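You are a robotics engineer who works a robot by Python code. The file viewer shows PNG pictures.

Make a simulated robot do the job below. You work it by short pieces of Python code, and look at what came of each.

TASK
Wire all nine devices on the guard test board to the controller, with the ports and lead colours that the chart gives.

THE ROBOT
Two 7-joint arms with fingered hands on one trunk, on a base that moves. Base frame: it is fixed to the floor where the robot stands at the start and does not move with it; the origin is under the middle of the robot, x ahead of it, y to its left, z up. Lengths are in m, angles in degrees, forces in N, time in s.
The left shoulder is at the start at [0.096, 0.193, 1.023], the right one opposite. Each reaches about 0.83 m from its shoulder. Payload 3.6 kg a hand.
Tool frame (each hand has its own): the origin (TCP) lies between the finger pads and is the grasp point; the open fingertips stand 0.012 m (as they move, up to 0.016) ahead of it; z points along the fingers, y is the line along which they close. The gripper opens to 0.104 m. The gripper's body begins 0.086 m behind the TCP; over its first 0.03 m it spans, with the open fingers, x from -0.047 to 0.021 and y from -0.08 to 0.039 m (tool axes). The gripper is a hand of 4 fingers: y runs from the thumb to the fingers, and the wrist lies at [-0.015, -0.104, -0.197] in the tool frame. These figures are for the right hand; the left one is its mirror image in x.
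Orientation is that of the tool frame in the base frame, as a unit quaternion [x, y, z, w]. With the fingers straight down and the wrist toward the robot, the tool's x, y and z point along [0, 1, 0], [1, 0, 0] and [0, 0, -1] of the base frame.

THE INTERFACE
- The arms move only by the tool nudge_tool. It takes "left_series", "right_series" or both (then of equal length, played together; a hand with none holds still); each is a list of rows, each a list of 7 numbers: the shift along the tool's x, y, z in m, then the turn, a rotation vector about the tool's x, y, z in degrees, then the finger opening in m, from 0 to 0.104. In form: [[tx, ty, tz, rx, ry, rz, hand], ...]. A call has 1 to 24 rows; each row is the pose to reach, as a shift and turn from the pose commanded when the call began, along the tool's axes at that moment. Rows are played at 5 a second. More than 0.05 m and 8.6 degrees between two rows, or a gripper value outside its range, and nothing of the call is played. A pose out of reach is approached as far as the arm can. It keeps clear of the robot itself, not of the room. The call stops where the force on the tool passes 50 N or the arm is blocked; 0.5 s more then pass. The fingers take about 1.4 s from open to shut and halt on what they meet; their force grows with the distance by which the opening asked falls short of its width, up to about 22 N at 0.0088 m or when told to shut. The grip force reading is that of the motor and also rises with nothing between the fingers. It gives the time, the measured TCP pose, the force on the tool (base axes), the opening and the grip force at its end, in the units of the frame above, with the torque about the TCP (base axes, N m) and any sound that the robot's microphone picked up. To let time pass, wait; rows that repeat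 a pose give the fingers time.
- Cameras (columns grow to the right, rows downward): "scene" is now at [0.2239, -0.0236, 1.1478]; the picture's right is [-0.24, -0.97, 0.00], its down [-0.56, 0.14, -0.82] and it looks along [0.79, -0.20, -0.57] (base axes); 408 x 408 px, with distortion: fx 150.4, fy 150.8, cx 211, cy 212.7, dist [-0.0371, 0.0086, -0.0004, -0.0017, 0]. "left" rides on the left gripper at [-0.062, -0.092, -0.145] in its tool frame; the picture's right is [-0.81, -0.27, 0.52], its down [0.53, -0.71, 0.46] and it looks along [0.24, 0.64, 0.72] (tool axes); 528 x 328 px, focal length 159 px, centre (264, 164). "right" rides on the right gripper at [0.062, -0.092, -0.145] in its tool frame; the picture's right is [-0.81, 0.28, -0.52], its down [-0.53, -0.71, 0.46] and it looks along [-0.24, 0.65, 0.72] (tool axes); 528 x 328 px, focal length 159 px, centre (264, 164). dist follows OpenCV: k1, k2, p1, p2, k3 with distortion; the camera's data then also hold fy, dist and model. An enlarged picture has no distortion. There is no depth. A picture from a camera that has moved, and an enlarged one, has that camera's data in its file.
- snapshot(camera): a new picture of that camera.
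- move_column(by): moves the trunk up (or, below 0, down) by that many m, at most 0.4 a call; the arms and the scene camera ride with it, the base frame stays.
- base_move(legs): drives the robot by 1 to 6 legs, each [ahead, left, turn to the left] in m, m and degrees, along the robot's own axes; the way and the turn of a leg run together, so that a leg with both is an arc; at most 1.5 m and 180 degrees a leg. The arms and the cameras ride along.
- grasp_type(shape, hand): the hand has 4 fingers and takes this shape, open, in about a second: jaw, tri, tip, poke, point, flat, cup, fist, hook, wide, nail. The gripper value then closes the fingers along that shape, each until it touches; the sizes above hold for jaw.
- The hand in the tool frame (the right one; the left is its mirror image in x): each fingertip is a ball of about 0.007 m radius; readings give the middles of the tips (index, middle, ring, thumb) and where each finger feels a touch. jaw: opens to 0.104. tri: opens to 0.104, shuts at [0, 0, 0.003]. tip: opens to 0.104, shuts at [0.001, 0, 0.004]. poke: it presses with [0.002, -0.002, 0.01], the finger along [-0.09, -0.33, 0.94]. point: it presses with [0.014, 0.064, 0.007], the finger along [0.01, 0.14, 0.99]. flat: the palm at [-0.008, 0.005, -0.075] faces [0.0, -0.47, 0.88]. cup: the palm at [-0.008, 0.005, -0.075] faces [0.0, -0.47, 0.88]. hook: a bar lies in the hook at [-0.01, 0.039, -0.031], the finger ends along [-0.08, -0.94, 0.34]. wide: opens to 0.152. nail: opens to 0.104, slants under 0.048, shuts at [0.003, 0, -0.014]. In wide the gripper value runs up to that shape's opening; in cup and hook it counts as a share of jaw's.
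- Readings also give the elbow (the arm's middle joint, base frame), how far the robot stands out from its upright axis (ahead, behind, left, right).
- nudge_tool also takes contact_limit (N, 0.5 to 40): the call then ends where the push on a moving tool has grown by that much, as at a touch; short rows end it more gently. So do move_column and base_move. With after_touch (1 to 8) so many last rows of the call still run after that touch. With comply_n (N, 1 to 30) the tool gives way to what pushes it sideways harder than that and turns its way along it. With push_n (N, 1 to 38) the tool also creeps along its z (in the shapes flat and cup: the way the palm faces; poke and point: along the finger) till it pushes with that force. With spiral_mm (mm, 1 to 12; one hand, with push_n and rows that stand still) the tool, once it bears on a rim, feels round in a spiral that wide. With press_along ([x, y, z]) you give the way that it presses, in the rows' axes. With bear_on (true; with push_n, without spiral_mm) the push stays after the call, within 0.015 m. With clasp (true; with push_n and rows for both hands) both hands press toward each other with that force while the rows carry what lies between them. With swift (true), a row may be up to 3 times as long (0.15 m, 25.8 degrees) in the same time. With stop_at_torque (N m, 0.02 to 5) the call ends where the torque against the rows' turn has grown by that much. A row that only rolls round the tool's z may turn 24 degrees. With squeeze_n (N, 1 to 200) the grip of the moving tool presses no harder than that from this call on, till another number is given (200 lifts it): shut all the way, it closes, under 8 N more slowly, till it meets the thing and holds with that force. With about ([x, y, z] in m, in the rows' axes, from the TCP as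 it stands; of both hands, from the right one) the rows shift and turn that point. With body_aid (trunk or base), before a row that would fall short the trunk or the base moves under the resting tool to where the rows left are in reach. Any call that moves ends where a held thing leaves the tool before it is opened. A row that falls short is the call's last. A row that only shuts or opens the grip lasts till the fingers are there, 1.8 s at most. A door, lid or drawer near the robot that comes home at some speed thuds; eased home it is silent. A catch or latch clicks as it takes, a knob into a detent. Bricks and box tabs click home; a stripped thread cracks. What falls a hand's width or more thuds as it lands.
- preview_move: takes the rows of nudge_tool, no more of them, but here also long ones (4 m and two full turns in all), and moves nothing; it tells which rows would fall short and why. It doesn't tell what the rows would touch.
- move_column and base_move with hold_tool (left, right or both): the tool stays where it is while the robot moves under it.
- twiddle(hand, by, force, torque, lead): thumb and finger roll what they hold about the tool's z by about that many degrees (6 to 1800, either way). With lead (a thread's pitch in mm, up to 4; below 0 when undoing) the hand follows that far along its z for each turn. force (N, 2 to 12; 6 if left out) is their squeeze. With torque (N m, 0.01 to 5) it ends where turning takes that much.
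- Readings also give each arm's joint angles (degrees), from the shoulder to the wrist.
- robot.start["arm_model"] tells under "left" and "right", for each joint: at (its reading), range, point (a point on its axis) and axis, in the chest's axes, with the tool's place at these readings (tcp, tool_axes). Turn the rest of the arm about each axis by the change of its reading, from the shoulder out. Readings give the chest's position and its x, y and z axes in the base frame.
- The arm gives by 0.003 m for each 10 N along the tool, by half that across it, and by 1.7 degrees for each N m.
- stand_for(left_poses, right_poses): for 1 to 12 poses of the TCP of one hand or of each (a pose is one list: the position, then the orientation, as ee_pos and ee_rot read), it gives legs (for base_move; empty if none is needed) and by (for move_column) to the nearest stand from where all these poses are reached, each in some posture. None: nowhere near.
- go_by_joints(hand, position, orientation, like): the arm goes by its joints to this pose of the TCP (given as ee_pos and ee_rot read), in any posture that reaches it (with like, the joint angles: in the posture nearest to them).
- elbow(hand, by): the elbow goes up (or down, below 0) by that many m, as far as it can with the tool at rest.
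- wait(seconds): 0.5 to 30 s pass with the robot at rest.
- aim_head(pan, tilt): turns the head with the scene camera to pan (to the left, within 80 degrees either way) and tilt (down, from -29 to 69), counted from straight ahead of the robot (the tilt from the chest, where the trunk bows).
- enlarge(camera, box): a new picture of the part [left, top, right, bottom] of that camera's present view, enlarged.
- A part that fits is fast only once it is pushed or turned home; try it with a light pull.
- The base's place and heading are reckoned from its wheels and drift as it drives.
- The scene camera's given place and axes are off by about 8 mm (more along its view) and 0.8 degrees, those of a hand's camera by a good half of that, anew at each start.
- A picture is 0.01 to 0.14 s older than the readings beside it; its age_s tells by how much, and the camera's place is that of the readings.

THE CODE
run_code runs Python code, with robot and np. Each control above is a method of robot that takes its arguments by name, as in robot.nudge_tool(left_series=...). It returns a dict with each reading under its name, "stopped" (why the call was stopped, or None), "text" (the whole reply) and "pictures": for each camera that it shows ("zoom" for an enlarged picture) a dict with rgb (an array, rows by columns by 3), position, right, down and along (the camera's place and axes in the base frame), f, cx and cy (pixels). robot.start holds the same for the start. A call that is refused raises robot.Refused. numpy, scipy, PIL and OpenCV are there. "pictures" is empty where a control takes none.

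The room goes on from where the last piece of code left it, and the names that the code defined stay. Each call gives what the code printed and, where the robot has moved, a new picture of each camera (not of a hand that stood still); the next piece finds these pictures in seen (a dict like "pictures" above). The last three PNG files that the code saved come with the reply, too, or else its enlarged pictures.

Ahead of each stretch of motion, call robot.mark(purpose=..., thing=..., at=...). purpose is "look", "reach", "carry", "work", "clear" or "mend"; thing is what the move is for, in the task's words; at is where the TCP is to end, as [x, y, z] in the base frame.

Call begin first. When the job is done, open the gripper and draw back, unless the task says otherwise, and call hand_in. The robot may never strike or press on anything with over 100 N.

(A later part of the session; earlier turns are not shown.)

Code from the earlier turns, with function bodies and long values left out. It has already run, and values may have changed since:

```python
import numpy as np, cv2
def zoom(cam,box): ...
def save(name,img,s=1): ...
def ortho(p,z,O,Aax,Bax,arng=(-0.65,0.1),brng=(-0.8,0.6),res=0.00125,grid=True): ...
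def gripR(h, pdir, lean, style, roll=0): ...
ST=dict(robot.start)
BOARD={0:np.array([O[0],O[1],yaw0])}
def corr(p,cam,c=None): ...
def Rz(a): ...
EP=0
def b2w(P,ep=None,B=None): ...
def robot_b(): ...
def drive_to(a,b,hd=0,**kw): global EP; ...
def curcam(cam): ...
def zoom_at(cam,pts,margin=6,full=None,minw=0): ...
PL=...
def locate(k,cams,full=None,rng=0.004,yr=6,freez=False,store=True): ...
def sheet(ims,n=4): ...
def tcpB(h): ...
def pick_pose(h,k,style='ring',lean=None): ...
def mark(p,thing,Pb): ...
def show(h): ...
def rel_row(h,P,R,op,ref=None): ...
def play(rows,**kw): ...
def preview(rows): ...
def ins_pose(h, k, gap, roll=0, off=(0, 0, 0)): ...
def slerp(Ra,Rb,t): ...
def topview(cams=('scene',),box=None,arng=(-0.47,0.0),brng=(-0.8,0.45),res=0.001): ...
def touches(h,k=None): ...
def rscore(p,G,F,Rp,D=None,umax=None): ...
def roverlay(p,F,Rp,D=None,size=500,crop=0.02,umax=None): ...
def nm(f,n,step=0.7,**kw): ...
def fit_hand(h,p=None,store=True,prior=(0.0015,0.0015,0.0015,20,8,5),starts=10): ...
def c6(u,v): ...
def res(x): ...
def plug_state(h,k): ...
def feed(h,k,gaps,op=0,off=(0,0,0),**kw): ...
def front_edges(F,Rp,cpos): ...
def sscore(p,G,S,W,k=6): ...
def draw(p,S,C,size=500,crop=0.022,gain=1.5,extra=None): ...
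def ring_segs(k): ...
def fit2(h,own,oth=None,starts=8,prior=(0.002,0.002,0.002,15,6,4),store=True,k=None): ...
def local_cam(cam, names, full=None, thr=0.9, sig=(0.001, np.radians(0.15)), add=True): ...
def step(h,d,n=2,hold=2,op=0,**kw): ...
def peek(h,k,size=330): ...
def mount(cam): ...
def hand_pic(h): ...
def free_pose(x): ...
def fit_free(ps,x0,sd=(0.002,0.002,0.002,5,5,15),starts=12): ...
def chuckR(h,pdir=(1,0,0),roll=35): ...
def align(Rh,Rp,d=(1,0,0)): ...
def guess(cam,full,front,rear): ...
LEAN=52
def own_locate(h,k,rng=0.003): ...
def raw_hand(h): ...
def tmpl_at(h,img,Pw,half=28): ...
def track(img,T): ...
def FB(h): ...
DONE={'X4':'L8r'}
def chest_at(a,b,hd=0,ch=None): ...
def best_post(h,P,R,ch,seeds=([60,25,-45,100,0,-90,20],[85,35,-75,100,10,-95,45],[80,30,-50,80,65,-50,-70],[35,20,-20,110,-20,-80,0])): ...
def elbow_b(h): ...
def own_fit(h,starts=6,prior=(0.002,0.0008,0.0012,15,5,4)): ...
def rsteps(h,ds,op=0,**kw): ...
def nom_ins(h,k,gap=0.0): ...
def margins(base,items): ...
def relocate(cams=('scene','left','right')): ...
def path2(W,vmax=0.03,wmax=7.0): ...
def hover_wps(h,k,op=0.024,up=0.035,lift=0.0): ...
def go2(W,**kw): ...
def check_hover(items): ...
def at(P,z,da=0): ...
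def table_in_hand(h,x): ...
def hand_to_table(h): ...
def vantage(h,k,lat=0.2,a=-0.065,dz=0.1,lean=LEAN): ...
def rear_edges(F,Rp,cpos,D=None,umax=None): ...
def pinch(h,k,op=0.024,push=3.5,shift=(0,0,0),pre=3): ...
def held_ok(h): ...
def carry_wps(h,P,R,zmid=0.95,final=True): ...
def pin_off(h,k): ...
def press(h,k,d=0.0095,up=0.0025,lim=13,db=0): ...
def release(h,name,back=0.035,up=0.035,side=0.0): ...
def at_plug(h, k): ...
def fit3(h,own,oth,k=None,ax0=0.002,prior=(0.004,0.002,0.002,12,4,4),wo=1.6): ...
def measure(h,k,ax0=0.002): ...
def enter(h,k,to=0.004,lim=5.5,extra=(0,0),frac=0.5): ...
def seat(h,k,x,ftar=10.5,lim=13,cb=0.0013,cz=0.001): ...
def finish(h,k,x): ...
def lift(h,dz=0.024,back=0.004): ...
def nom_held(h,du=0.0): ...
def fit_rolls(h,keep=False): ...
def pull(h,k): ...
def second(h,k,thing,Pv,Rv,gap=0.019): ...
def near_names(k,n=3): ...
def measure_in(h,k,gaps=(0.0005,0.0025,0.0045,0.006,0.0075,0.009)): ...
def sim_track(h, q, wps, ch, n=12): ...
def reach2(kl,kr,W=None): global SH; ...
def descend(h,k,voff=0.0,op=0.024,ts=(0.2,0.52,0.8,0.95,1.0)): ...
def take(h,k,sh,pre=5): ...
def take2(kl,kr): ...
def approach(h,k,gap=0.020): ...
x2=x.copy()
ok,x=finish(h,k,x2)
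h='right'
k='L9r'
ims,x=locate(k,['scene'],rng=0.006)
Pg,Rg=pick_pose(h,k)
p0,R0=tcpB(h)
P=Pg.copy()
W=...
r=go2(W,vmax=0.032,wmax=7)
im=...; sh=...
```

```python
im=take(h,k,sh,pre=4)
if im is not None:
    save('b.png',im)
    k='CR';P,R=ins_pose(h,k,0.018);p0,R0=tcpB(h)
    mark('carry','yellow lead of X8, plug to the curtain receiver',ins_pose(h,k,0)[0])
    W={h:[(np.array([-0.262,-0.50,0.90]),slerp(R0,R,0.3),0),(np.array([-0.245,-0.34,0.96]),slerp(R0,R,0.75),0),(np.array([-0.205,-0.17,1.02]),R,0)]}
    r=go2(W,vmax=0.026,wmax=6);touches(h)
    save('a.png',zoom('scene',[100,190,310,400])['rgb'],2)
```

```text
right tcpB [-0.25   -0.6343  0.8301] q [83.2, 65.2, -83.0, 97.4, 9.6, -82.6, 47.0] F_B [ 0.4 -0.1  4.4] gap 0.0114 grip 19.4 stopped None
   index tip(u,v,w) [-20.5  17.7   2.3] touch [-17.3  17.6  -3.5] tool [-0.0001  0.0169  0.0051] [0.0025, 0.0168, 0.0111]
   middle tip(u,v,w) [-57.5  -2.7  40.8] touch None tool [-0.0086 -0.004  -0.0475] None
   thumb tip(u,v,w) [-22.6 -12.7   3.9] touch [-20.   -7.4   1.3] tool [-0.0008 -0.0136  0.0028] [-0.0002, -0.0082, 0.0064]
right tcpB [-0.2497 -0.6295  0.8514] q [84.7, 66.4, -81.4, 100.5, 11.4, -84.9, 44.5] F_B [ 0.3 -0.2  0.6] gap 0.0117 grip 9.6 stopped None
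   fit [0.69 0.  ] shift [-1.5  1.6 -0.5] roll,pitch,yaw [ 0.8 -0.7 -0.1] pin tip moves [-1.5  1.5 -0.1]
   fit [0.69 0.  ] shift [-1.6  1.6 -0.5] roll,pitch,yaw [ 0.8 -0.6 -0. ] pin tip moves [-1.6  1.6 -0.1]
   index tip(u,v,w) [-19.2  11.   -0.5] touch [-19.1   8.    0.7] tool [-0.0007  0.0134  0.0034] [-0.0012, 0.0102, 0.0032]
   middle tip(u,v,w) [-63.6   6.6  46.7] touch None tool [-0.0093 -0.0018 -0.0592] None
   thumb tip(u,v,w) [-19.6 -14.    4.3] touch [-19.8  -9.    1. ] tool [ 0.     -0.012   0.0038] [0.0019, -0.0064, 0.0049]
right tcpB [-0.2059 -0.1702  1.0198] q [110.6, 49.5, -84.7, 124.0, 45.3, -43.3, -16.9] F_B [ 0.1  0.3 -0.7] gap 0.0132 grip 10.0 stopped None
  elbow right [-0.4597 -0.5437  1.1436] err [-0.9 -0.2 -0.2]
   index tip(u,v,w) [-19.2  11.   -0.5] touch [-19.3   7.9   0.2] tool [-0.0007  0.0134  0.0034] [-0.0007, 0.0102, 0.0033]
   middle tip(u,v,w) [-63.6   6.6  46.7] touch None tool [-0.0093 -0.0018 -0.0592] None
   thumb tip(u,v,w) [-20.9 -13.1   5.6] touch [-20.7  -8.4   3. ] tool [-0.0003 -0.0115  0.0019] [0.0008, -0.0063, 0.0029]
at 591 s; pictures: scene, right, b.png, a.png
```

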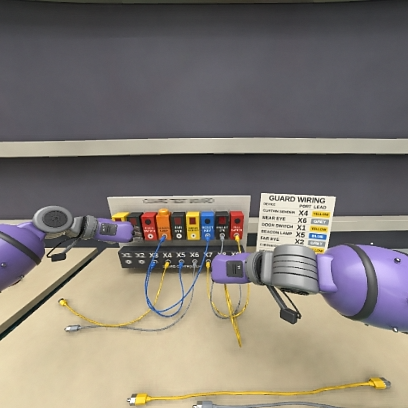

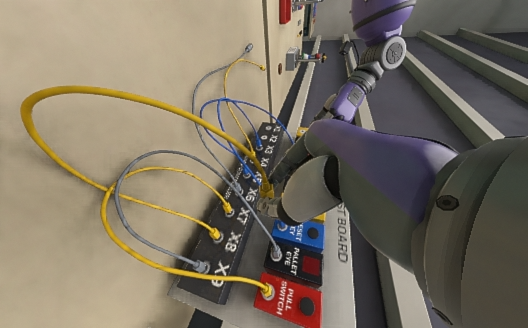

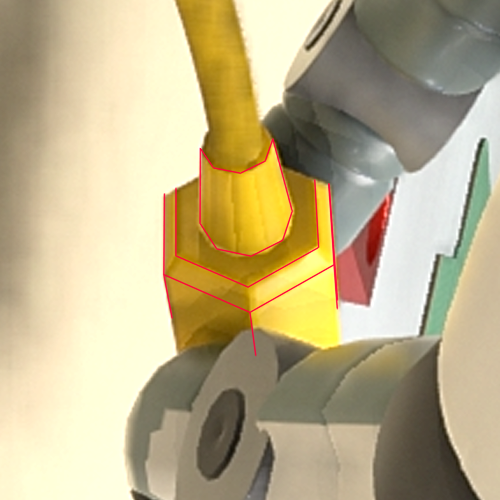

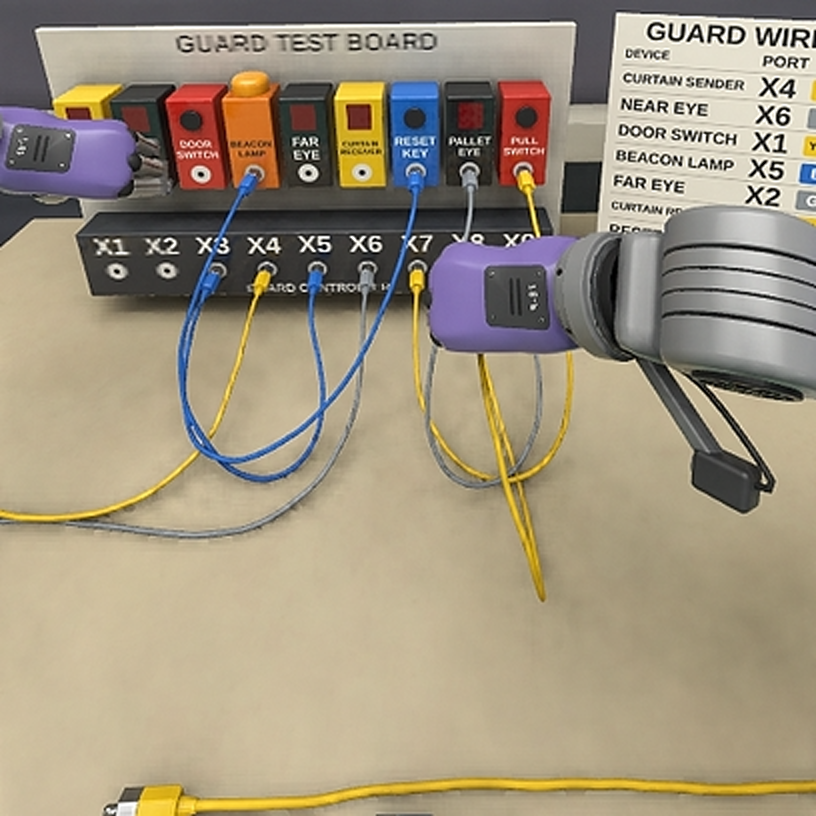

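```python
fit_rolls(h,keep=True);P,R=ins_pose(h,k,0.018)
W={h:[(np.array([-0.155,-0.08,1.04]),R,0),(P+[-0.03,0,0.004],R,0),(P,R,0)]}
r=go2(W,vmax=0.022,wmax=5)
if r and not r['stopped']: touches(h);save('a.png',measure(h,k,ax0=0.002))
```

```text
fit [0.64 0.  ] shift [-1.   0.1  0.6] roll,pitch,yaw [-0.4 -0.3  1.6] pin tip moves [-1.   1.1  0.7]
   fit [0.64 0.  ] shift [-0.9  0.2  0.5] roll,pitch,yaw [-0.5 -0.2  1.7] pin tip moves [-0.9  1.2  0.6]
right tcpB [-0.0398 -0.0632  1.029 ] q [115.5, 16.4, -87.0, 72.9, 63.9, -34.1, -37.9] F_B [-0.8  0.5  0. ] gap 0.0125 grip 10.1 stopped None
  elbow right [-0.3736 -0.3836  1.156 ] err [-0.3 -0.6  2.8]
   index tip(u,v,w) [-18.7  11.1  -2.3] touch [-18.8   6.6  -0.3] tool [0.0007 0.014  0.0035] [-0.0001, 0.0092, 0.0029]
   middle tip(u,v,w) [-63.4   7.6  47.3] touch None tool [-0.0093 -0.0017 -0.0607] None
   thumb tip(u,v,w) [-19.5 -13.9   3.6] touch [-20.   -8.7   2.4] tool [ 0.0003 -0.0117  0.0034] [0.0008, -0.0064, 0.0029]
   right {'DS': [-0.8, 0.8]} -> d [-0.3 -0.3 -0. ] [ 0.03 -0.04 -0.02] res 0.03
   left {'FE': [-0.2, -0.1], 'CR': [-0.6, 0.2]} -> d [-0.1  0.1  0.1] [-0.03  0.02  0.02] res 0.16
   fit [0.57 0.5 ] shift [ 0.6 -1.1 -1. ] roll,pitch,yaw [ 1.3 -2.8  2.1] pin tip moves [0.5 0.  0.6]
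   fit [0.57 0.5 ] shift [ 0.6 -1.1 -1. ] roll,pitch,yaw [ 1.2 -2.8  2.2] pin tip moves [0.5 0.1 0.6]
   fit [0.57 0.5 ] shift [ 0.5 -1.2 -1. ] roll,pitch,yaw [ 1.2 -2.8  2.2] pin tip moves [0.5 0.1 0.6]
   face gap 17.8 mm pin tip off (b,z) [-0.8  3.5] axis (b,z) deg [1.3 3.3]
at 593 s; pictures: scene, right, a.png
```

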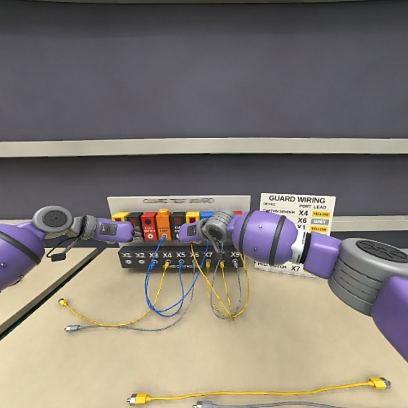

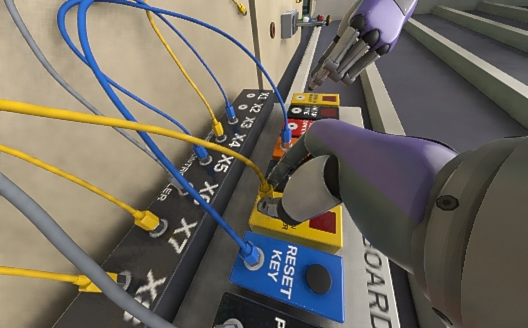

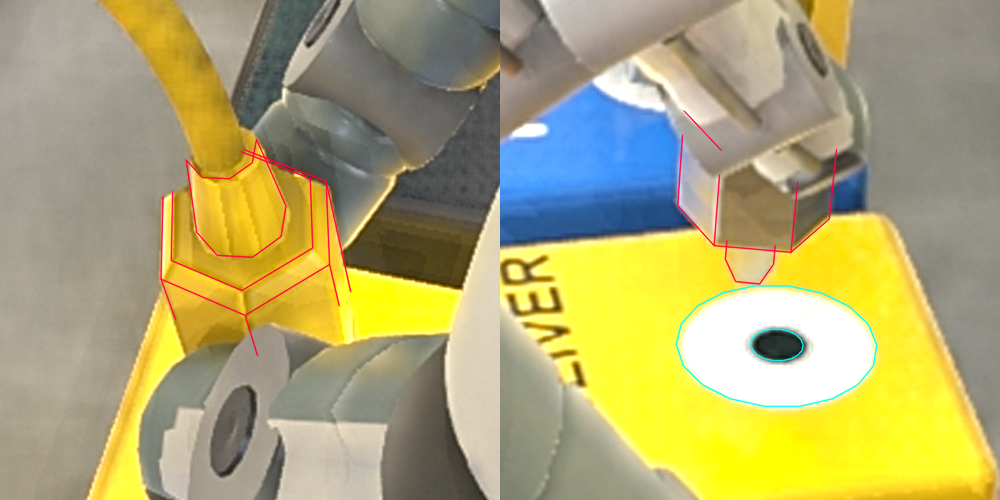

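```python
mark('work','yellow lead, press plug into the curtain receiver',ins_pose(h,k,0.0)[0])
enter(h,k,frac=0.3);x,im=measure_in(h,k);save('a.png',im)
```

```text
right tcpB [-0.0279 -0.0623  1.0247] q [115.2, 14.0, -86.6, 66.8, 70.5, -33.2, -45.5] F_B [-3.8  0.2 -0.5] gap 0.0122 grip 22.0 stopped None
   index tip(u,v,w) [-20.3  11.   -0.7] touch [-18.8   8.    0.8] tool [0.001  0.0126 0.002 ] [-0.0007, 0.0094, 0.0028]
   middle tip(u,v,w) [-59.4   9.4  49.6] touch None tool [-0.0099 -0.0034 -0.0587] None
   thumb tip(u,v,w) [-21.3 -10.4   5.7] touch [-21.2  -5.8   2.4] tool [-0.0001 -0.0097  0.0016] [0.0017, -0.0045, 0.0028]
   face gap 5.9 mm pin tip off (b,z) [ 0.4 -1.4] axis (b,z) deg [1.9 2.3]
   right no rings
   left {'FE': [0.0, -0.6]} -> d [-0.3  0.  -0. ] [-0.01 -0.04 -0.  ] res 0.02
   in-hole fit 1.15 gap 6.5 yaw -0.1 pitch 6.0 roll 17 [ 0.7 -0.2]
   in-hole fit 1.15 gap 6.3 yaw -0.2 pitch 6.1 roll 17 [ 0.7 -0.2]
   in-hole fit 1.06 gap 4.0 yaw -1.9 pitch 8.3 roll 17 [1.2 0. ]
at 595 s; pictures: scene, right, a.png
```

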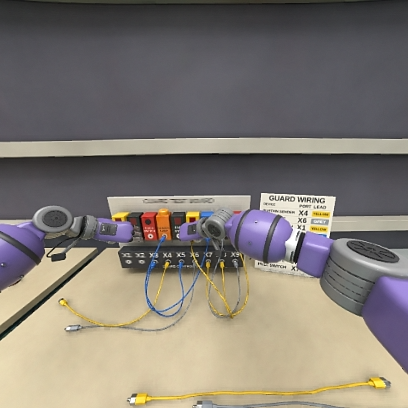

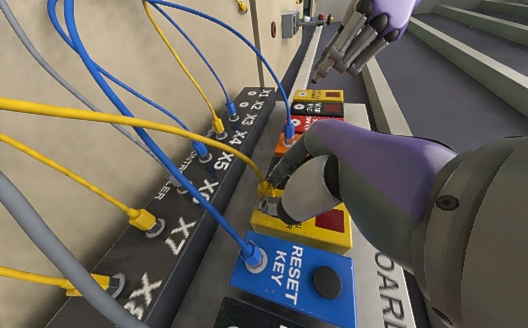

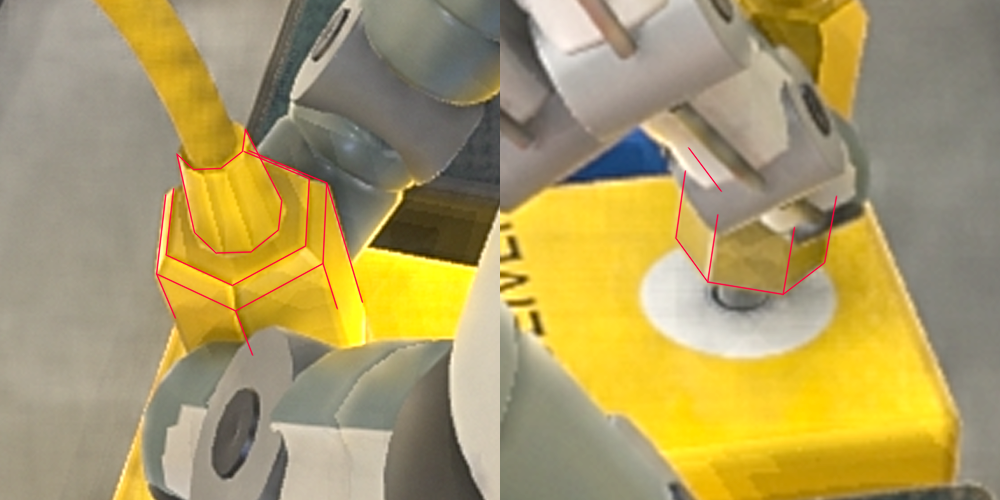

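```python
x2=x.copy();x2[2]-=1.2
ok,x=finish(h,k,x2);print(ok)
```

```text
seat [ 9.7 -1.1  3.2]
>>> heard: snap
right tcpB [-0.0207 -0.0611  1.0273] q [115.3, 12.6, -85.8, 63.4, 73.9, -33.4, -49.7] F_B [-9.3  1.7 -0.2] gap 0.0121 grip 22.3 stopped None
   index tip(u,v,w) [-20.3  11.   -0.7] touch [-20.9   7.   -0.4] tool [0.001  0.0126 0.002 ] [0.0017, 0.0086, 0.0022]
   middle tip(u,v,w) [-59.7  10.6  48.3] touch None tool [-0.0089 -0.002  -0.0583] None
   thumb tip(u,v,w) [-21.4 -11.4   3.8] touch [-21.9  -7.5   1.2] tool [ 0.0016 -0.0102  0.0029] [0.0033, -0.0059, 0.0034]
right tcpB [-0.0233 -0.0623  1.0271] q [115.2, 13.4, -86.1, 65.3, 71.4, -33.2, -46.9] F_B [2.6 2.5 0.8] gap 0.0117 grip 22.0 stopped None
pull 2.6 N
   right no rings
   left {'FE': [0.9, -0.8]} -> d [-0.5 -0.3 -0. ] [ 0.04 -0.07 -0.  ] res 0.04
   in-hole fit 1.09 gap -0.4 yaw -1.8 pitch 5.1 roll 20 [-0.6 -0.3]
   in-hole fit 1.09 gap -0.4 yaw -1.8 pitch 5.1 roll 20 [-0.6 -0.3]
   in-hole fit 1.00 gap 6.4 yaw 3.6 pitch 1.1 roll 16 [-1.5 -0.2]
True
at 597 s; pictures: scene, right, a.png
```

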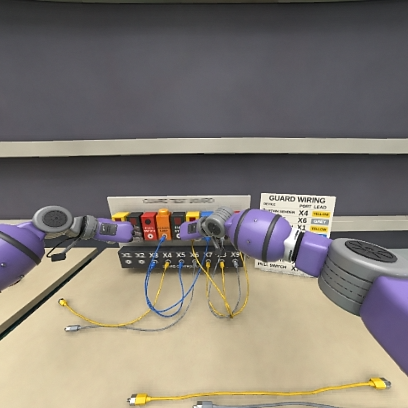

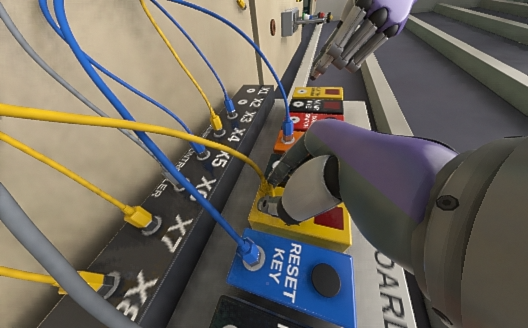

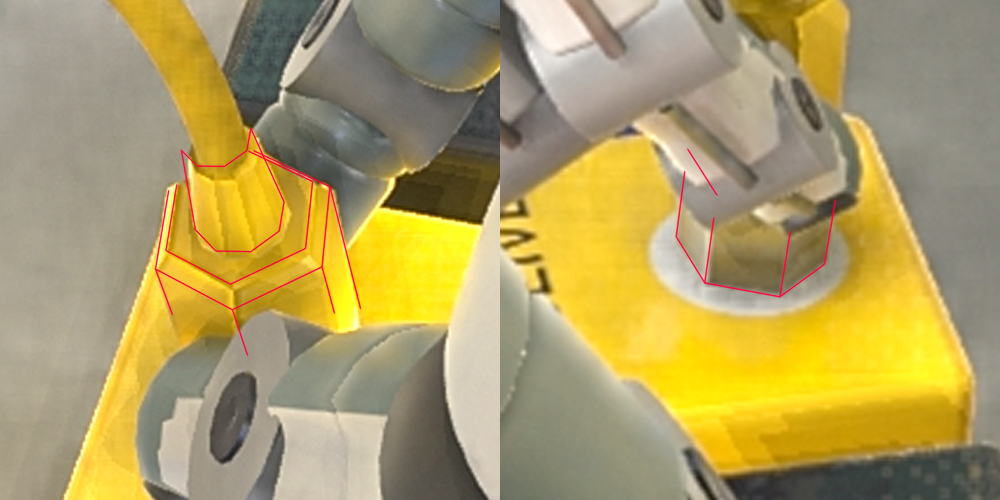

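```python
release('right','yellow lead, plug in the curtain receiver',back=0.05,up=0.04);DONE['CR']='L9r'
for base in [(-0.885,-0.40,0),(-0.90,-0.40,0)]: margins(base,[('left','L1l'),('right','L1r')])
for base in [(-0.75,-0.05,0),(-0.74,0.0,0)]: margins(base,[('left','X2'),('right','FE'),('left','X1'),('right','DS')])
mark('reach','grey lead, both plugs',pick_pose('left','L1l')[0])
r=drive_to(-0.895,-0.40,0);relocate()
full={c:curcam(c) for c in ('scene',)}
IM=[]
for k in ('L1l','L1r','L2l','L2r'):
    ims,x=locate(k,['scene'],full,rng=0.005);IM+=ims
save('a.png',sheet(IM,4))
save('b.png',topview(arng=(-0.5,0.02),brng=(-0.85,0.35),res=0.00125))
z=zoom_at('scene',[b2w([-0.40,-0.08,0.82]),b2w([-0.40,-0.18,0.82])],margin=10)
save('c.png',ortho(corr(z,'scene'),0.8205,b2w([0,0,0]),*Rz(BOARD[EP][2]).T[:2],arng=(-0.44,-0.36),brng=(-0.2,-0.06),res=0.0002))
```

```text
right tcpB [-0.0746 -0.0604  1.067 ] q [120.7, 19.5, -86.5, 82.6, 63.3, -40.1, -30.8] F_B [-0.9 -0.3 -0.1] gap 0.0326 grip 0.1 stopped None
(-0.885, -0.4, 0) l L1l: m28 q4 116 q6 -85 ez 0.86 | r L1r: m28 q4 116 q6 -85 ez 0.86
(-0.9, -0.4, 0) l L1l: m30 q4 113 q6 -85 ez 0.86 | r L1r: m29 q4 113 q6 -85 ez 0.86
(-0.75, -0.05, 0) l X2: m56 q4 62 q6 -48 ez 1.01 | r FE: m41 q4 71 q6 -32 ez 1.14 | l X1: m46 q4 53 q6 -55 ez 1.02 | r DS: m20 q4 51 q6 -33 ez 1.14
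(-0.74, 0.0, 0) l X2: m64 q4 71 q6 -31 ez 1.05 | r FE: m50 q4 78 q6 -32 ez 1.14 | l X1: m57 q4 65 q6 -48 ez 1.01 | r DS: m31 q4 65 q6 -35 ez 1.14
drive [-0.142 -0.27 ] 0.0 stopped None now [-0.896  -0.4123  0.1813]
scene f 512.5 {'X1': 0.95, 'X2': 0.91} mean off [0.  0.3 1. ]
left f 337.0 {} mean off None
right f 438.0 {'CS': 0.96, 'NE': 0.98, 'FE': 0.93, 'X1': 0.96, 'X2': 0.98} mean off [-0.  -1.8  0. ]
robot [-0.8977 -0.414   0.2   ] board [ 1.1515  0.0605 -0.4363]
L1l [-0.4007 -0.0955 89.1717] score 0.43 moved [5.5 4.4]
L1r [ -0.4106  -0.7002 -90.5794] score 0.39 moved [0.8 1.7]
L2l [-0.3949  0.049  91.7333] score 0.60 moved [-0.1  0.8]
L2r [ -0.3744  -0.5511 -88.1023] score 0.56 moved [0.6 1.1]
at 603 s; pictures: scene, right, left, a.png, b.png, c.png
```

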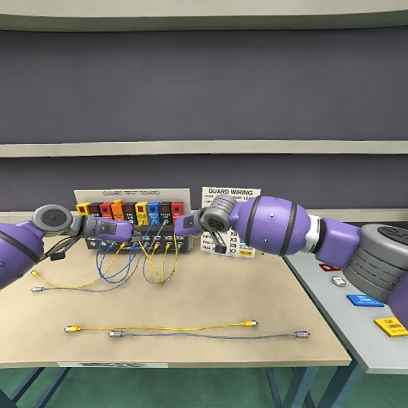

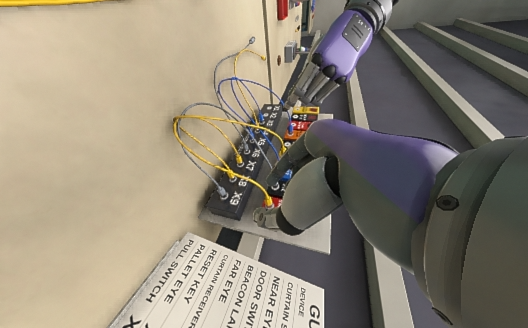

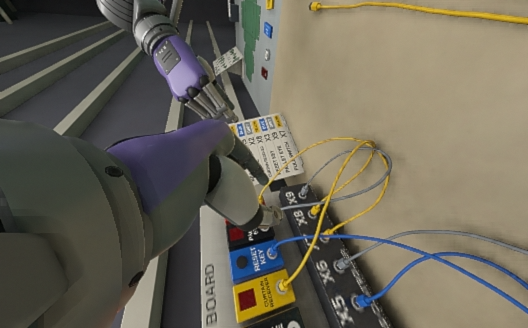

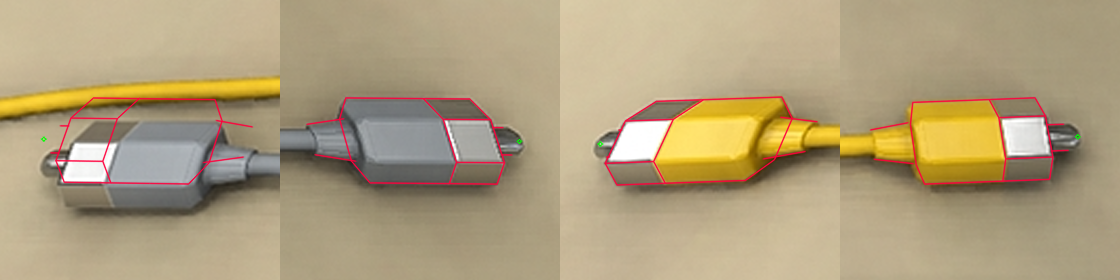

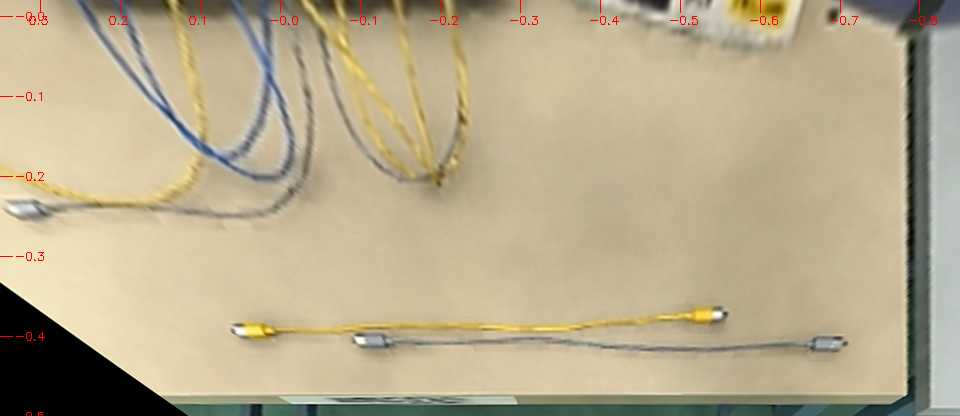

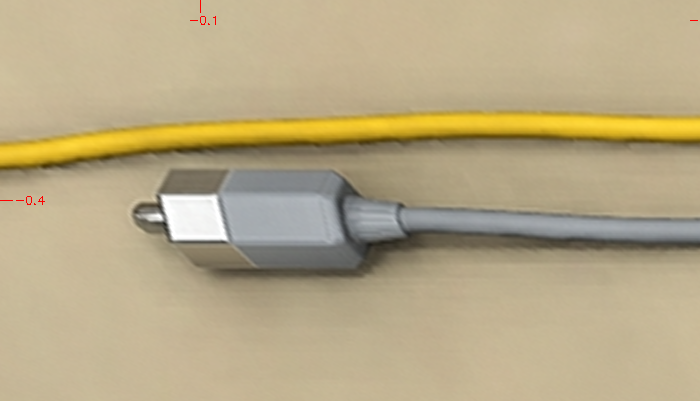

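```python
PL['L1l']=[-0.4062,-0.0992,89.3]
ims,x=locate('L1l',['scene'],full,rng=0.001,yr=2);save('a.png',sheet(ims,2))
W={'left':hover_wps('left','L1l',0.021,up=0.025,lift=0.015),'right':hover_wps('right','L1r',0.024,up=0.025,lift=0.01)}
rows=path2(W);print(len(rows['left']),preview(rows))
```

```text
L1l [-0.4064 -0.0991 90.0196] score 0.43 moved [-0.2  0.1]
17 every row is in reach
left fingertips at the last pose, as now bent (base frame): [[0.752, 0.113, 0.853], [0.713, 0.092, 0.893], [0.712, 0.096, 0.91], [0.711, 0.131, 0.854]]
right fingertips at the last pose, as now bent (base frame): [[0.515, -0.39, 0.854], [0.506, -0.347, 0.893], [0.502, -0.349, 0.91], [0.474, -0.37, 0.854]]
at 603 s; pictures: scene, a.png
```

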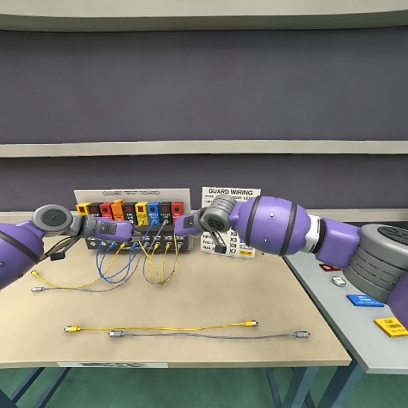

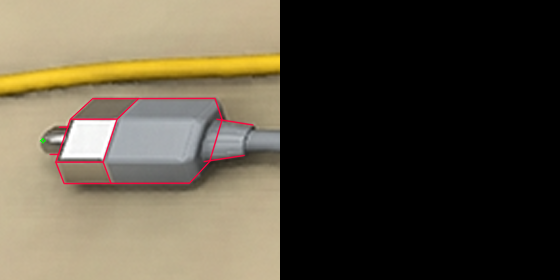

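```python
r=go2(W)
def fork_rows(h,k,sh,op,fwd=0.002):
    Pg,Rg=pick_pose(h,k);y=np.radians(PL[k][2]);Pg=Pg+np.array([np.cos(y),np.sin(y),0])*fwd;p0,R0=tcpB(h);sh=np.array(sh,float)
    out=[]
    for s,z,f in [(0.45,0.851,0),(0.9,0.843,0),(1,0.837,0.1),(1,0.835,0.35),(1,0.835,0.75),(1,0.8335,1),(1,0.8315,1)]:
        P=p0+(Pg-p0)*s+sh*f;P[2]=z;out.append(rel_row(h,P,slerp(R0,Rg,s),op))
    return out
if r and not r['stopped'] and max(np.linalg.norm(tcpB(h)[0]-W[h][-1][0]) for h in W)<0.008:
    play({'left':fork_rows('left','L1l',[-0.0105,0,0],0.021),'right':descend('right','L1r',ts=(0.14,0.38,0.62,0.8,0.92,0.98,1.0))})
    PL['L1l'][0]-=0.007
    SH={};ims=[]
    for h,k in (('left','L1l'),('right','L1r')): SH[h],im=at_plug(h,k);ims.append(im);print('   touch',ST.get(h+'_touch'))
    print(SH);save('a.png',np.hstack(ims))
```

```text
left tcpB [-0.4069 -0.1266  0.855 ] q [65.0, 41.8, -60.9, 116.6, -9.1, -109.1, 28.4] F_B [-0.4 -0.1  0.5] gap 0.0217 grip 0.0 stopped None
right tcpB [-0.4081 -0.6746  0.8555] q [91.4, 43.3, -93.2, 116.5, 10.2, -112.3, 52.1] F_B [ 0.5  0.1 -0.4] gap 0.0271 grip 0.1 stopped None
  elbow left [-0.6649 -0.0292  0.976 ] err [-0.5 -0.8 -0.5]
  elbow right [-0.6022 -0.7967  1.0541] err [ 2.3 -1.1  0. ]
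left tcpB [-0.4168 -0.1228  0.8325] q [61.8, 42.7, -61.6, 116.3, -11.1, -107.1, 31.1] F_B [1.2 0.2 0.2] gap 0.0218 grip 0.1 stopped None
right tcpB [-0.4124 -0.6754  0.8301] q [88.6, 42.6, -94.0, 113.9, 8.4, -110.7, 53.7] F_B [-1.   0.9  0.1] gap 0.0271 grip 0.0 stopped None
   fit [0.56 0.  ] shift [-0.1  0.2  0. ] roll,pitch,yaw [0.5 0.6 0.3] pin tip moves [-0.1  0.4 -0.3]
   fit [0.56 0.  ] shift [0.1 0.2 0. ] roll,pitch,yaw [0.4 0.6 0.3] pin tip moves [ 0.1  0.4 -0.3]
   tips middle (u,v,w) [-20.8   4.    5.4] plug [-0.4138 -0.0992 90.3011] z 0.8248
   touch [[-0.0032, 0.0126, 0.0055], None, None, None]
   fit [0.56 0.  ] shift [-0.   0.6  0.6] roll,pitch,yaw [ 1.  -0.5  1.6] pin tip moves [-0.   1.5  0.9]
   fit [0.56 0.  ] shift [-0.   0.6  0.6] roll,pitch,yaw [ 1.  -0.5  1.6] pin tip moves [-0.   1.5  0.9]
   tips middle (u,v,w) [-22.6  -2.9   2.3] plug [ -0.4094  -0.7002 -89.0259] z 0.8258
   touch None
{'left': array([ 0.0028, -0.0017,  0.    ]), 'right': array([ 0.002 , -0.0001,  0.    ])}
at 609 s; pictures: scene, right, left, a.png
```

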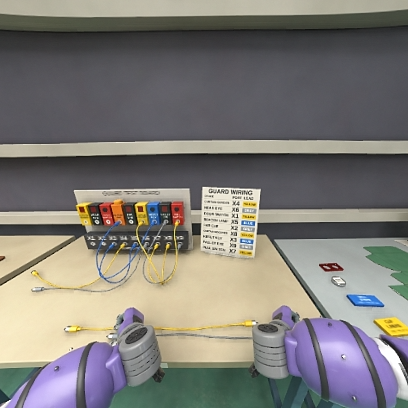

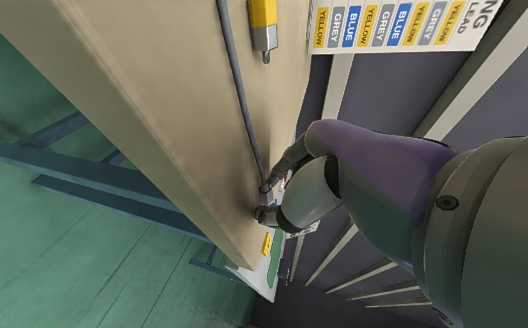

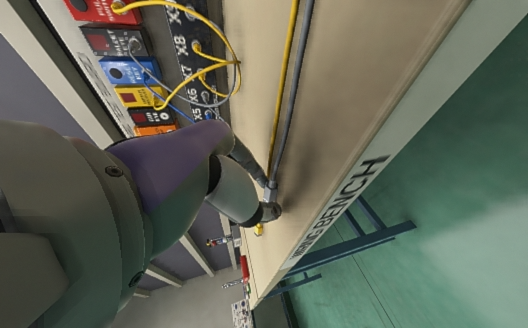

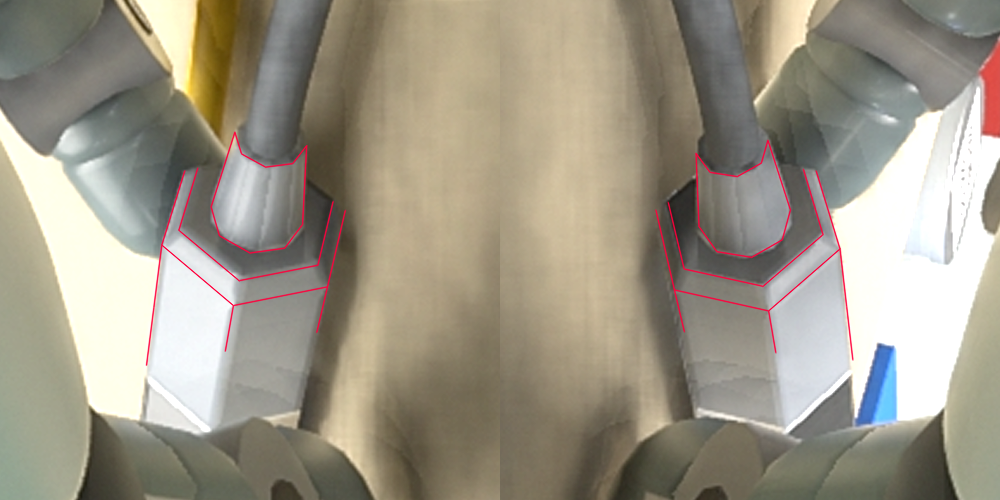

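```python
SH['left']=np.array([0.0017,-0.0015,0])
print(take2('L1l','L1r'))
```

```text
right tcpB [-0.4092 -0.6757  0.8297] q [88.5, 42.3, -94.0, 113.3, 8.2, -110.4, 53.6] F_B [-0.7  0.2  4.7] gap 0.0171 grip 22.0 stopped None
   index tip(u,v,w) [-22.9  13.    2. ] touch [-21.7  10.1   3.1] tool [0.0014 0.0125 0.0026] [-0.0003, 0.0096, 0.0029]
   middle tip(u,v,w) [-65.1  -1.3  46.2] touch None tool [-0.0077 -0.0031 -0.0575] None
   thumb tip(u,v,w) [-24.2 -11.9   4.5] touch [-24.2  -6.    3.1] tool [-0.0002 -0.0125  0.0007] [0.001, -0.0066, 0.0014]
right tcpB [-0.4091 -0.6719  0.8515] q [90.1, 42.6, -92.1, 115.8, 9.9, -112.8, 51.6] F_B [ 0.2 -0.5 -0.4] gap 0.0144 grip 9.8 stopped None
   fit [0.59 0.  ] shift [-0.7  0.4 -0.9] roll,pitch,yaw [0.3 0.8 1.1] pin tip moves [-0.7  1.1 -1.3]
   fit [0.59 0.  ] shift [-0.7  0.5 -0.9] roll,pitch,yaw [0.3 0.8 1.2] pin tip moves [-0.7  1.1 -1.4]
   index tip(u,v,w) [-19.5  10.6  -1.4] touch [-19.7   7.7   0.6] tool [0.0008 0.0122 0.0043] [-0.0002, 0.009, 0.0034]
   middle tip(u,v,w) [-66.1   6.8  45.9] touch None tool [-0.0082 -0.0033 -0.0597] None
   thumb tip(u,v,w) [-22.3 -13.3   4.8] touch [-20.8  -9.3   2.2] tool [ 0.0011 -0.0125  0.0022] [0.0017, -0.008, 0.0043]
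left tcpB [-0.4155 -0.1241  0.8301] q [61.7, 42.2, -61.8, 115.5, -11.7, -106.6, 31.4] F_B [0.6 0.1 4.1] gap 0.012 grip 21.9 stopped None
   index tip(u,v,w) [-23.  -10.9   1.2] touch [-21.6  -8.1   2.8] tool [-0.0019  0.0127  0.004 ] [0.0002, 0.0099, 0.0041]
   middle tip(u,v,w) [-58.1   4.8  42.8] touch None tool [ 0.0092 -0.0024 -0.0494] None
   thumb tip(u,v,w) [-22.5  14.    2.7] touch [-21.7   8.2   1.8] tool [-0.0004 -0.0122  0.0032] [-0.0006, -0.0064, 0.0045]
left tcpB [-0.4167 -0.1294  0.8526] q [63.2, 41.9, -60.5, 118.3, -10.4, -109.9, 28.9] F_B [-0.4  0.6 -0.1] gap 0.0107 grip 9.4 stopped None
   fit [0.63 0.  ] shift [-0.3 -0.7 -0.1] roll,pitch,yaw [0.1 1.3 0.2] pin tip moves [-0.3 -0.6 -0.8]
   fit [0.62 0.  ] shift [-0.7 -0.1  0.3] roll,pitch,yaw [0.4 0.5 1.6] pin tip moves [-0.8  0.8  0.1]
   index tip(u,v,w) [-21.5 -12.7  -2.4] touch [-22.1  -9.7   1.4] tool [-0.0019  0.0127  0.004 ] [0.0003, 0.0091, 0.0017]
   middle tip(u,v,w) [-66.4  -7.3  44.6] touch None tool [ 0.0085 -0.0017 -0.0588] None
   thumb tip(u,v,w) [-22.3  11.8   3.6] touch [-21.6   6.1   1.4] tool [-0.0013 -0.0125  0.0027] [-0.0017, -0.0065, 0.0039]
True
at 615 s; pictures: scene, right, left, a.png
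```

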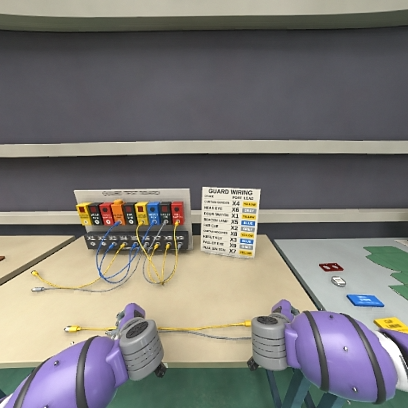

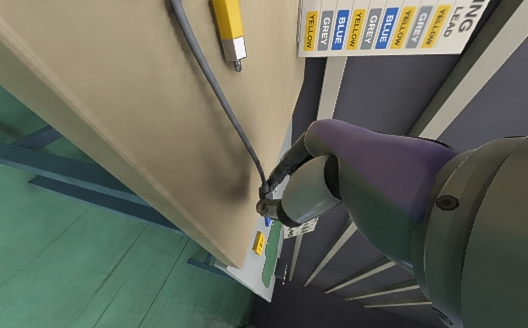

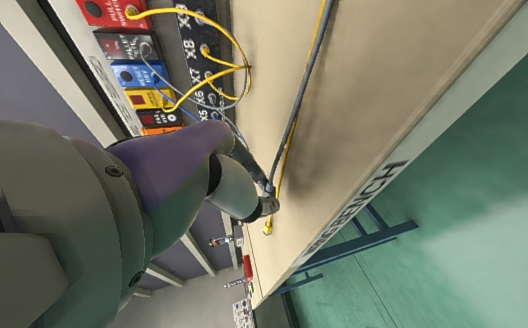

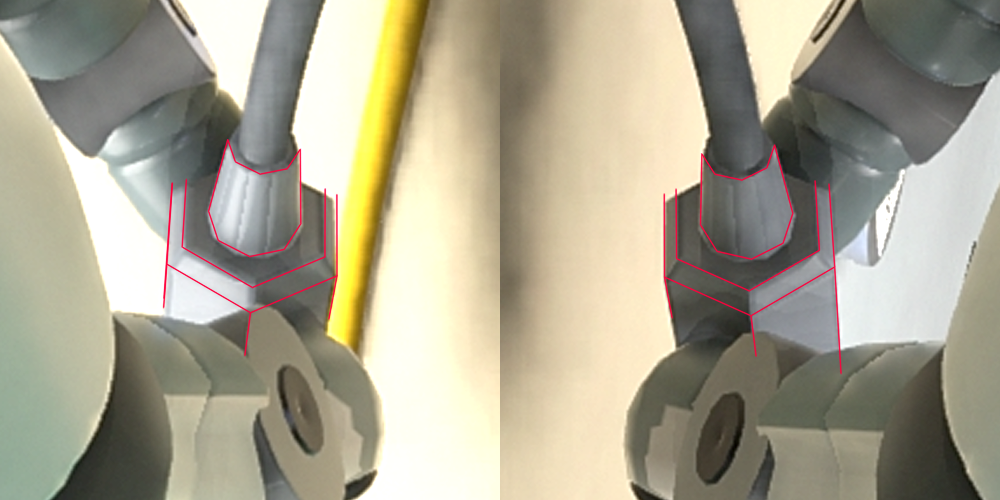

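```python
h='left';k='X2';P,R=ins_pose(h,k,0.020)
mark('carry','grey lead, to X2 and the far eye',ins_pose(h,k,0)[0])
c=robot_b();goal=np.array([-0.75,-0.04]);D=np.r_[goal-c[:2],0]
Rv=gripR('right',[1,0,0],LEAN,'ring');Pl=np.array([-0.16,0.19,1.04])-D;Pv=np.array([-0.14,-0.04,1.065])-D
p0,R0=tcpB(h);pr,Rr=tcpB('right')
W={h:[(np.array([-0.385,-0.15,0.95]),slerp(R0,R,0.5),0),(Pl,R,0)],'right':[(np.array([-0.375,-0.575,0.96]),slerp(Rr,Rv,0.5),0),(Pv,Rv,0)]}
r=go2(W,vmax=0.024,wmax=6.0)
if r and not r['stopped']:
    r=drive_to(*goal,0);relocate();touches('left');touches('right');show('left');show('right')
save('a.png',topview(arng=(-0.45,0.02),brng=(-0.7,0.55),res=0.00125))
```

```text
left tcpB [-0.3065 -0.1833  1.04  ] q [90.4, 69.8, -55.8, 109.8, 92.8, -38.6, -76.4] F_B [-0.   0.3  0.3] gap 0.0109 grip 10.1 stopped None
right tcpB [-0.2869 -0.4151  1.0672] q [123.8, 39.1, -90.5, 108.1, 58.4, -39.7, -21.7] F_B [ 0.1 -0.5 -1. ] gap 0.0119 grip 9.6 stopped None
  elbow left [-0.7041  0.0691  1.1167] err [1.3 1.  0. ]
  elbow right [-0.5636 -0.7772  1.1924] err [ 0.9 -0.8  2.2]
drive [0.149 0.374] 0.0 stopped None now [-0.7457 -0.028   0.2   ]
scene f 437.8 {'CS': 0.97, 'NE': 0.94, 'DS': 0.96, 'X1': 0.96, 'X2': 0.95} mean off [-0.  -1.5 -0. ]
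left f 301.3 {'NE': 0.99, 'X1': 0.98, 'X2': 0.98} mean off [-0.  -1.1  0.2]
right f 267.2 {'CS': 0.96, 'NE': 0.99, 'DS': 0.86} mean off [-0.  -1.8 -0.8]
robot [-0.7453 -0.0283  0.3245] board [ 1.1507  0.0593 -0.4385]
   index tip(u,v,w) [-21.5 -12.9  -2.7] touch [-22.   -8.3   0.7] tool [-0.0021  0.013   0.0041] [-0.0004, 0.0078, 0.0023]
   middle tip(u,v,w) [-66.4  -7.3  44.6] touch None tool [ 0.0085 -0.0017 -0.0588] None
   thumb tip(u,v,w) [-22.1  12.5   5. ] touch [-21.    6.5   2.6] tool [-0.0001 -0.0134  0.0022] [-0.0005, -0.0071, 0.0038]
   index tip(u,v,w) [-19.5  10.6  -1.4] touch [-20.1   7.6   0.9] tool [0.0008 0.0122 0.0043] [-0.0002, 0.0088, 0.003]
   middle tip(u,v,w) [-66.2   6.2  45.5] touch None tool [-0.0078 -0.0038 -0.0595] None
   thumb tip(u,v,w) [-22.1 -12.9   5.6] touch [-21.6  -8.3   3.5] tool [ 0.0003 -0.0123  0.0018] [0.001, -0.0074, 0.0027]
left tcpB [-0.1553  0.1968  1.04  ] q [90.4, 69.7, -55.8, 109.8, 92.6, -38.6, -76.3] F_B [ 0.1  0.8 -0.3] gap 0.0117 grip 10.0 stopped None
right tcpB [-0.1367 -0.0352  1.0655] q [123.9, 39.2, -90.5, 108.1, 58.4, -39.7, -21.6] F_B [ 0.8 -0.2 -0.4] gap 0.012 grip 10.3 stopped None
at 625 s; pictures: scene, right, left, a.png
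```

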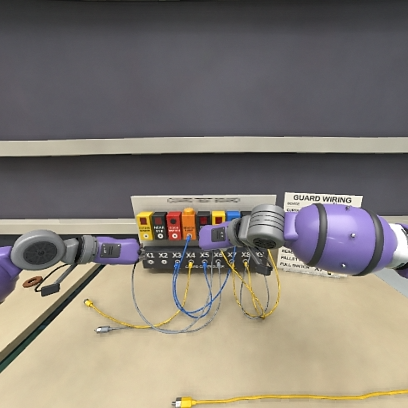

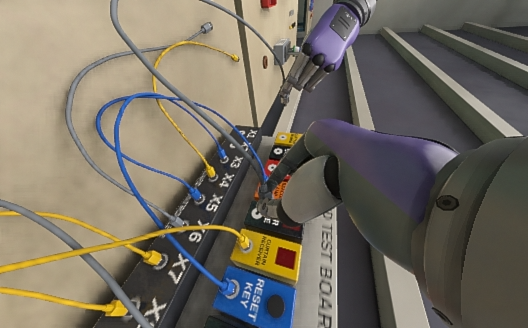

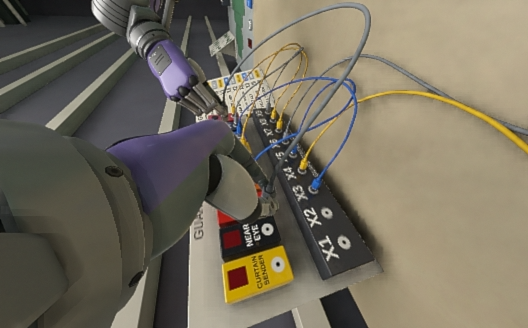

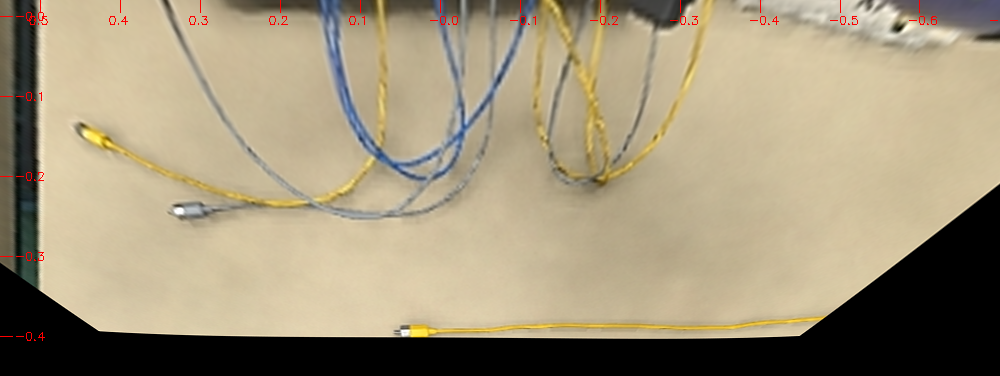

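```python
fit_rolls(h,keep=True);P,R=ins_pose(h,k,0.020,off=(0,0.0012,0))
W={h:[(np.array([-0.115,0.188,0.945]),R,0),(P+[-0.025,0,0.004],R,0),(P,R,0)],'right':[(np.array([-0.095,-0.035,1.048]),Rv,0)]}
r=go2(W,vmax=0.02,wmax=5)
if r and not r['stopped']: touches(h);save('a.png',measure(h,k,ax0=0.003))
```

```text
fit [0.52 0.  ] shift [ 1.2 -0.3  0.3] roll,pitch,yaw [-3.2 -1.7 -1.8] pin tip moves [ 1.2 -1.3  1.3]
   fit [0.46 0.  ] shift [ 1.6  0.4 -0.1] roll,pitch,yaw [ 0.5 -0.7  1.1] pin tip moves [1.6 1.  0.3]
left tcpB [-0.0461  0.1807  0.8971] q [84.4, 45.6, -58.6, 74.7, 97.8, -33.6, -101.7] F_B [ 0.2 -0.6 -0.3] gap 0.0107 grip 10.2 stopped None
right tcpB [-0.0966 -0.0366  1.0473] q [122.0, 35.7, -91.9, 97.7, 63.6, -34.2, -30.5] F_B [ 0.1  0.7 -0.7] gap 0.0121 grip 10.3 stopped None
  elbow left [-0.47    0.3706  1.0483] err [-1.3 -0.7  0.4]
  elbow right [-0.4016 -0.3793  1.1828] err [-1.6 -1.6 -0.7]
   index tip(u,v,w) [-22.5 -12.5  -3.7] touch [-21.5  -8.4  -0.4] tool [-0.0021  0.013   0.0041] [0.0003, 0.0083, 0.0036]
   middle tip(u,v,w) [-66.1 -11.   45.1] touch None tool [ 0.0085 -0.0017 -0.0588] None
   thumb tip(u,v,w) [-23.   11.5   4.5] touch [-21.9   6.9   2.1] tool [-0.0003 -0.0122  0.003 ] [-0.0007, -0.0072, 0.0045]
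   left {'X1': [-0.3, 0.3]} -> d [ 0.2  0.2 -0.1] [-0.02  0.02 -0.01] res 0.02
   right {'CS': [-0.6, 1.2], 'NE': [-0.6, 1.2], 'X2': [-0.0, 1.1]} -> d [-0.5 -0.2  0.1] [ 0.02 -0.06 -0.06] res 0.11
   fit [0.37 0.43] shift [ 2.9 -0.1  0.5] roll,pitch,yaw [ 5.1 -1.  -1.3] pin tip moves [ 2.9 -0.8  1. ]
   fit [0.38 0.41] shift [ 4.3 -0.7 -0.3] roll,pitch,yaw [ 1.6 -2.5  1.2] pin tip moves [4.3 0.  1.1]
   fit [0.52 0.33] shift [ 0.7  0.2 -0.3] roll,pitch,yaw [-5.3 -0.3  0.2] pin tip moves [ 0.7  0.3 -0.1]
   face gap 18.4 mm pin tip off (b,z) [-0.2  1.8] axis (b,z) deg [-1.2  1.6]
at 628 s; pictures: scene, right, left, a.png
```

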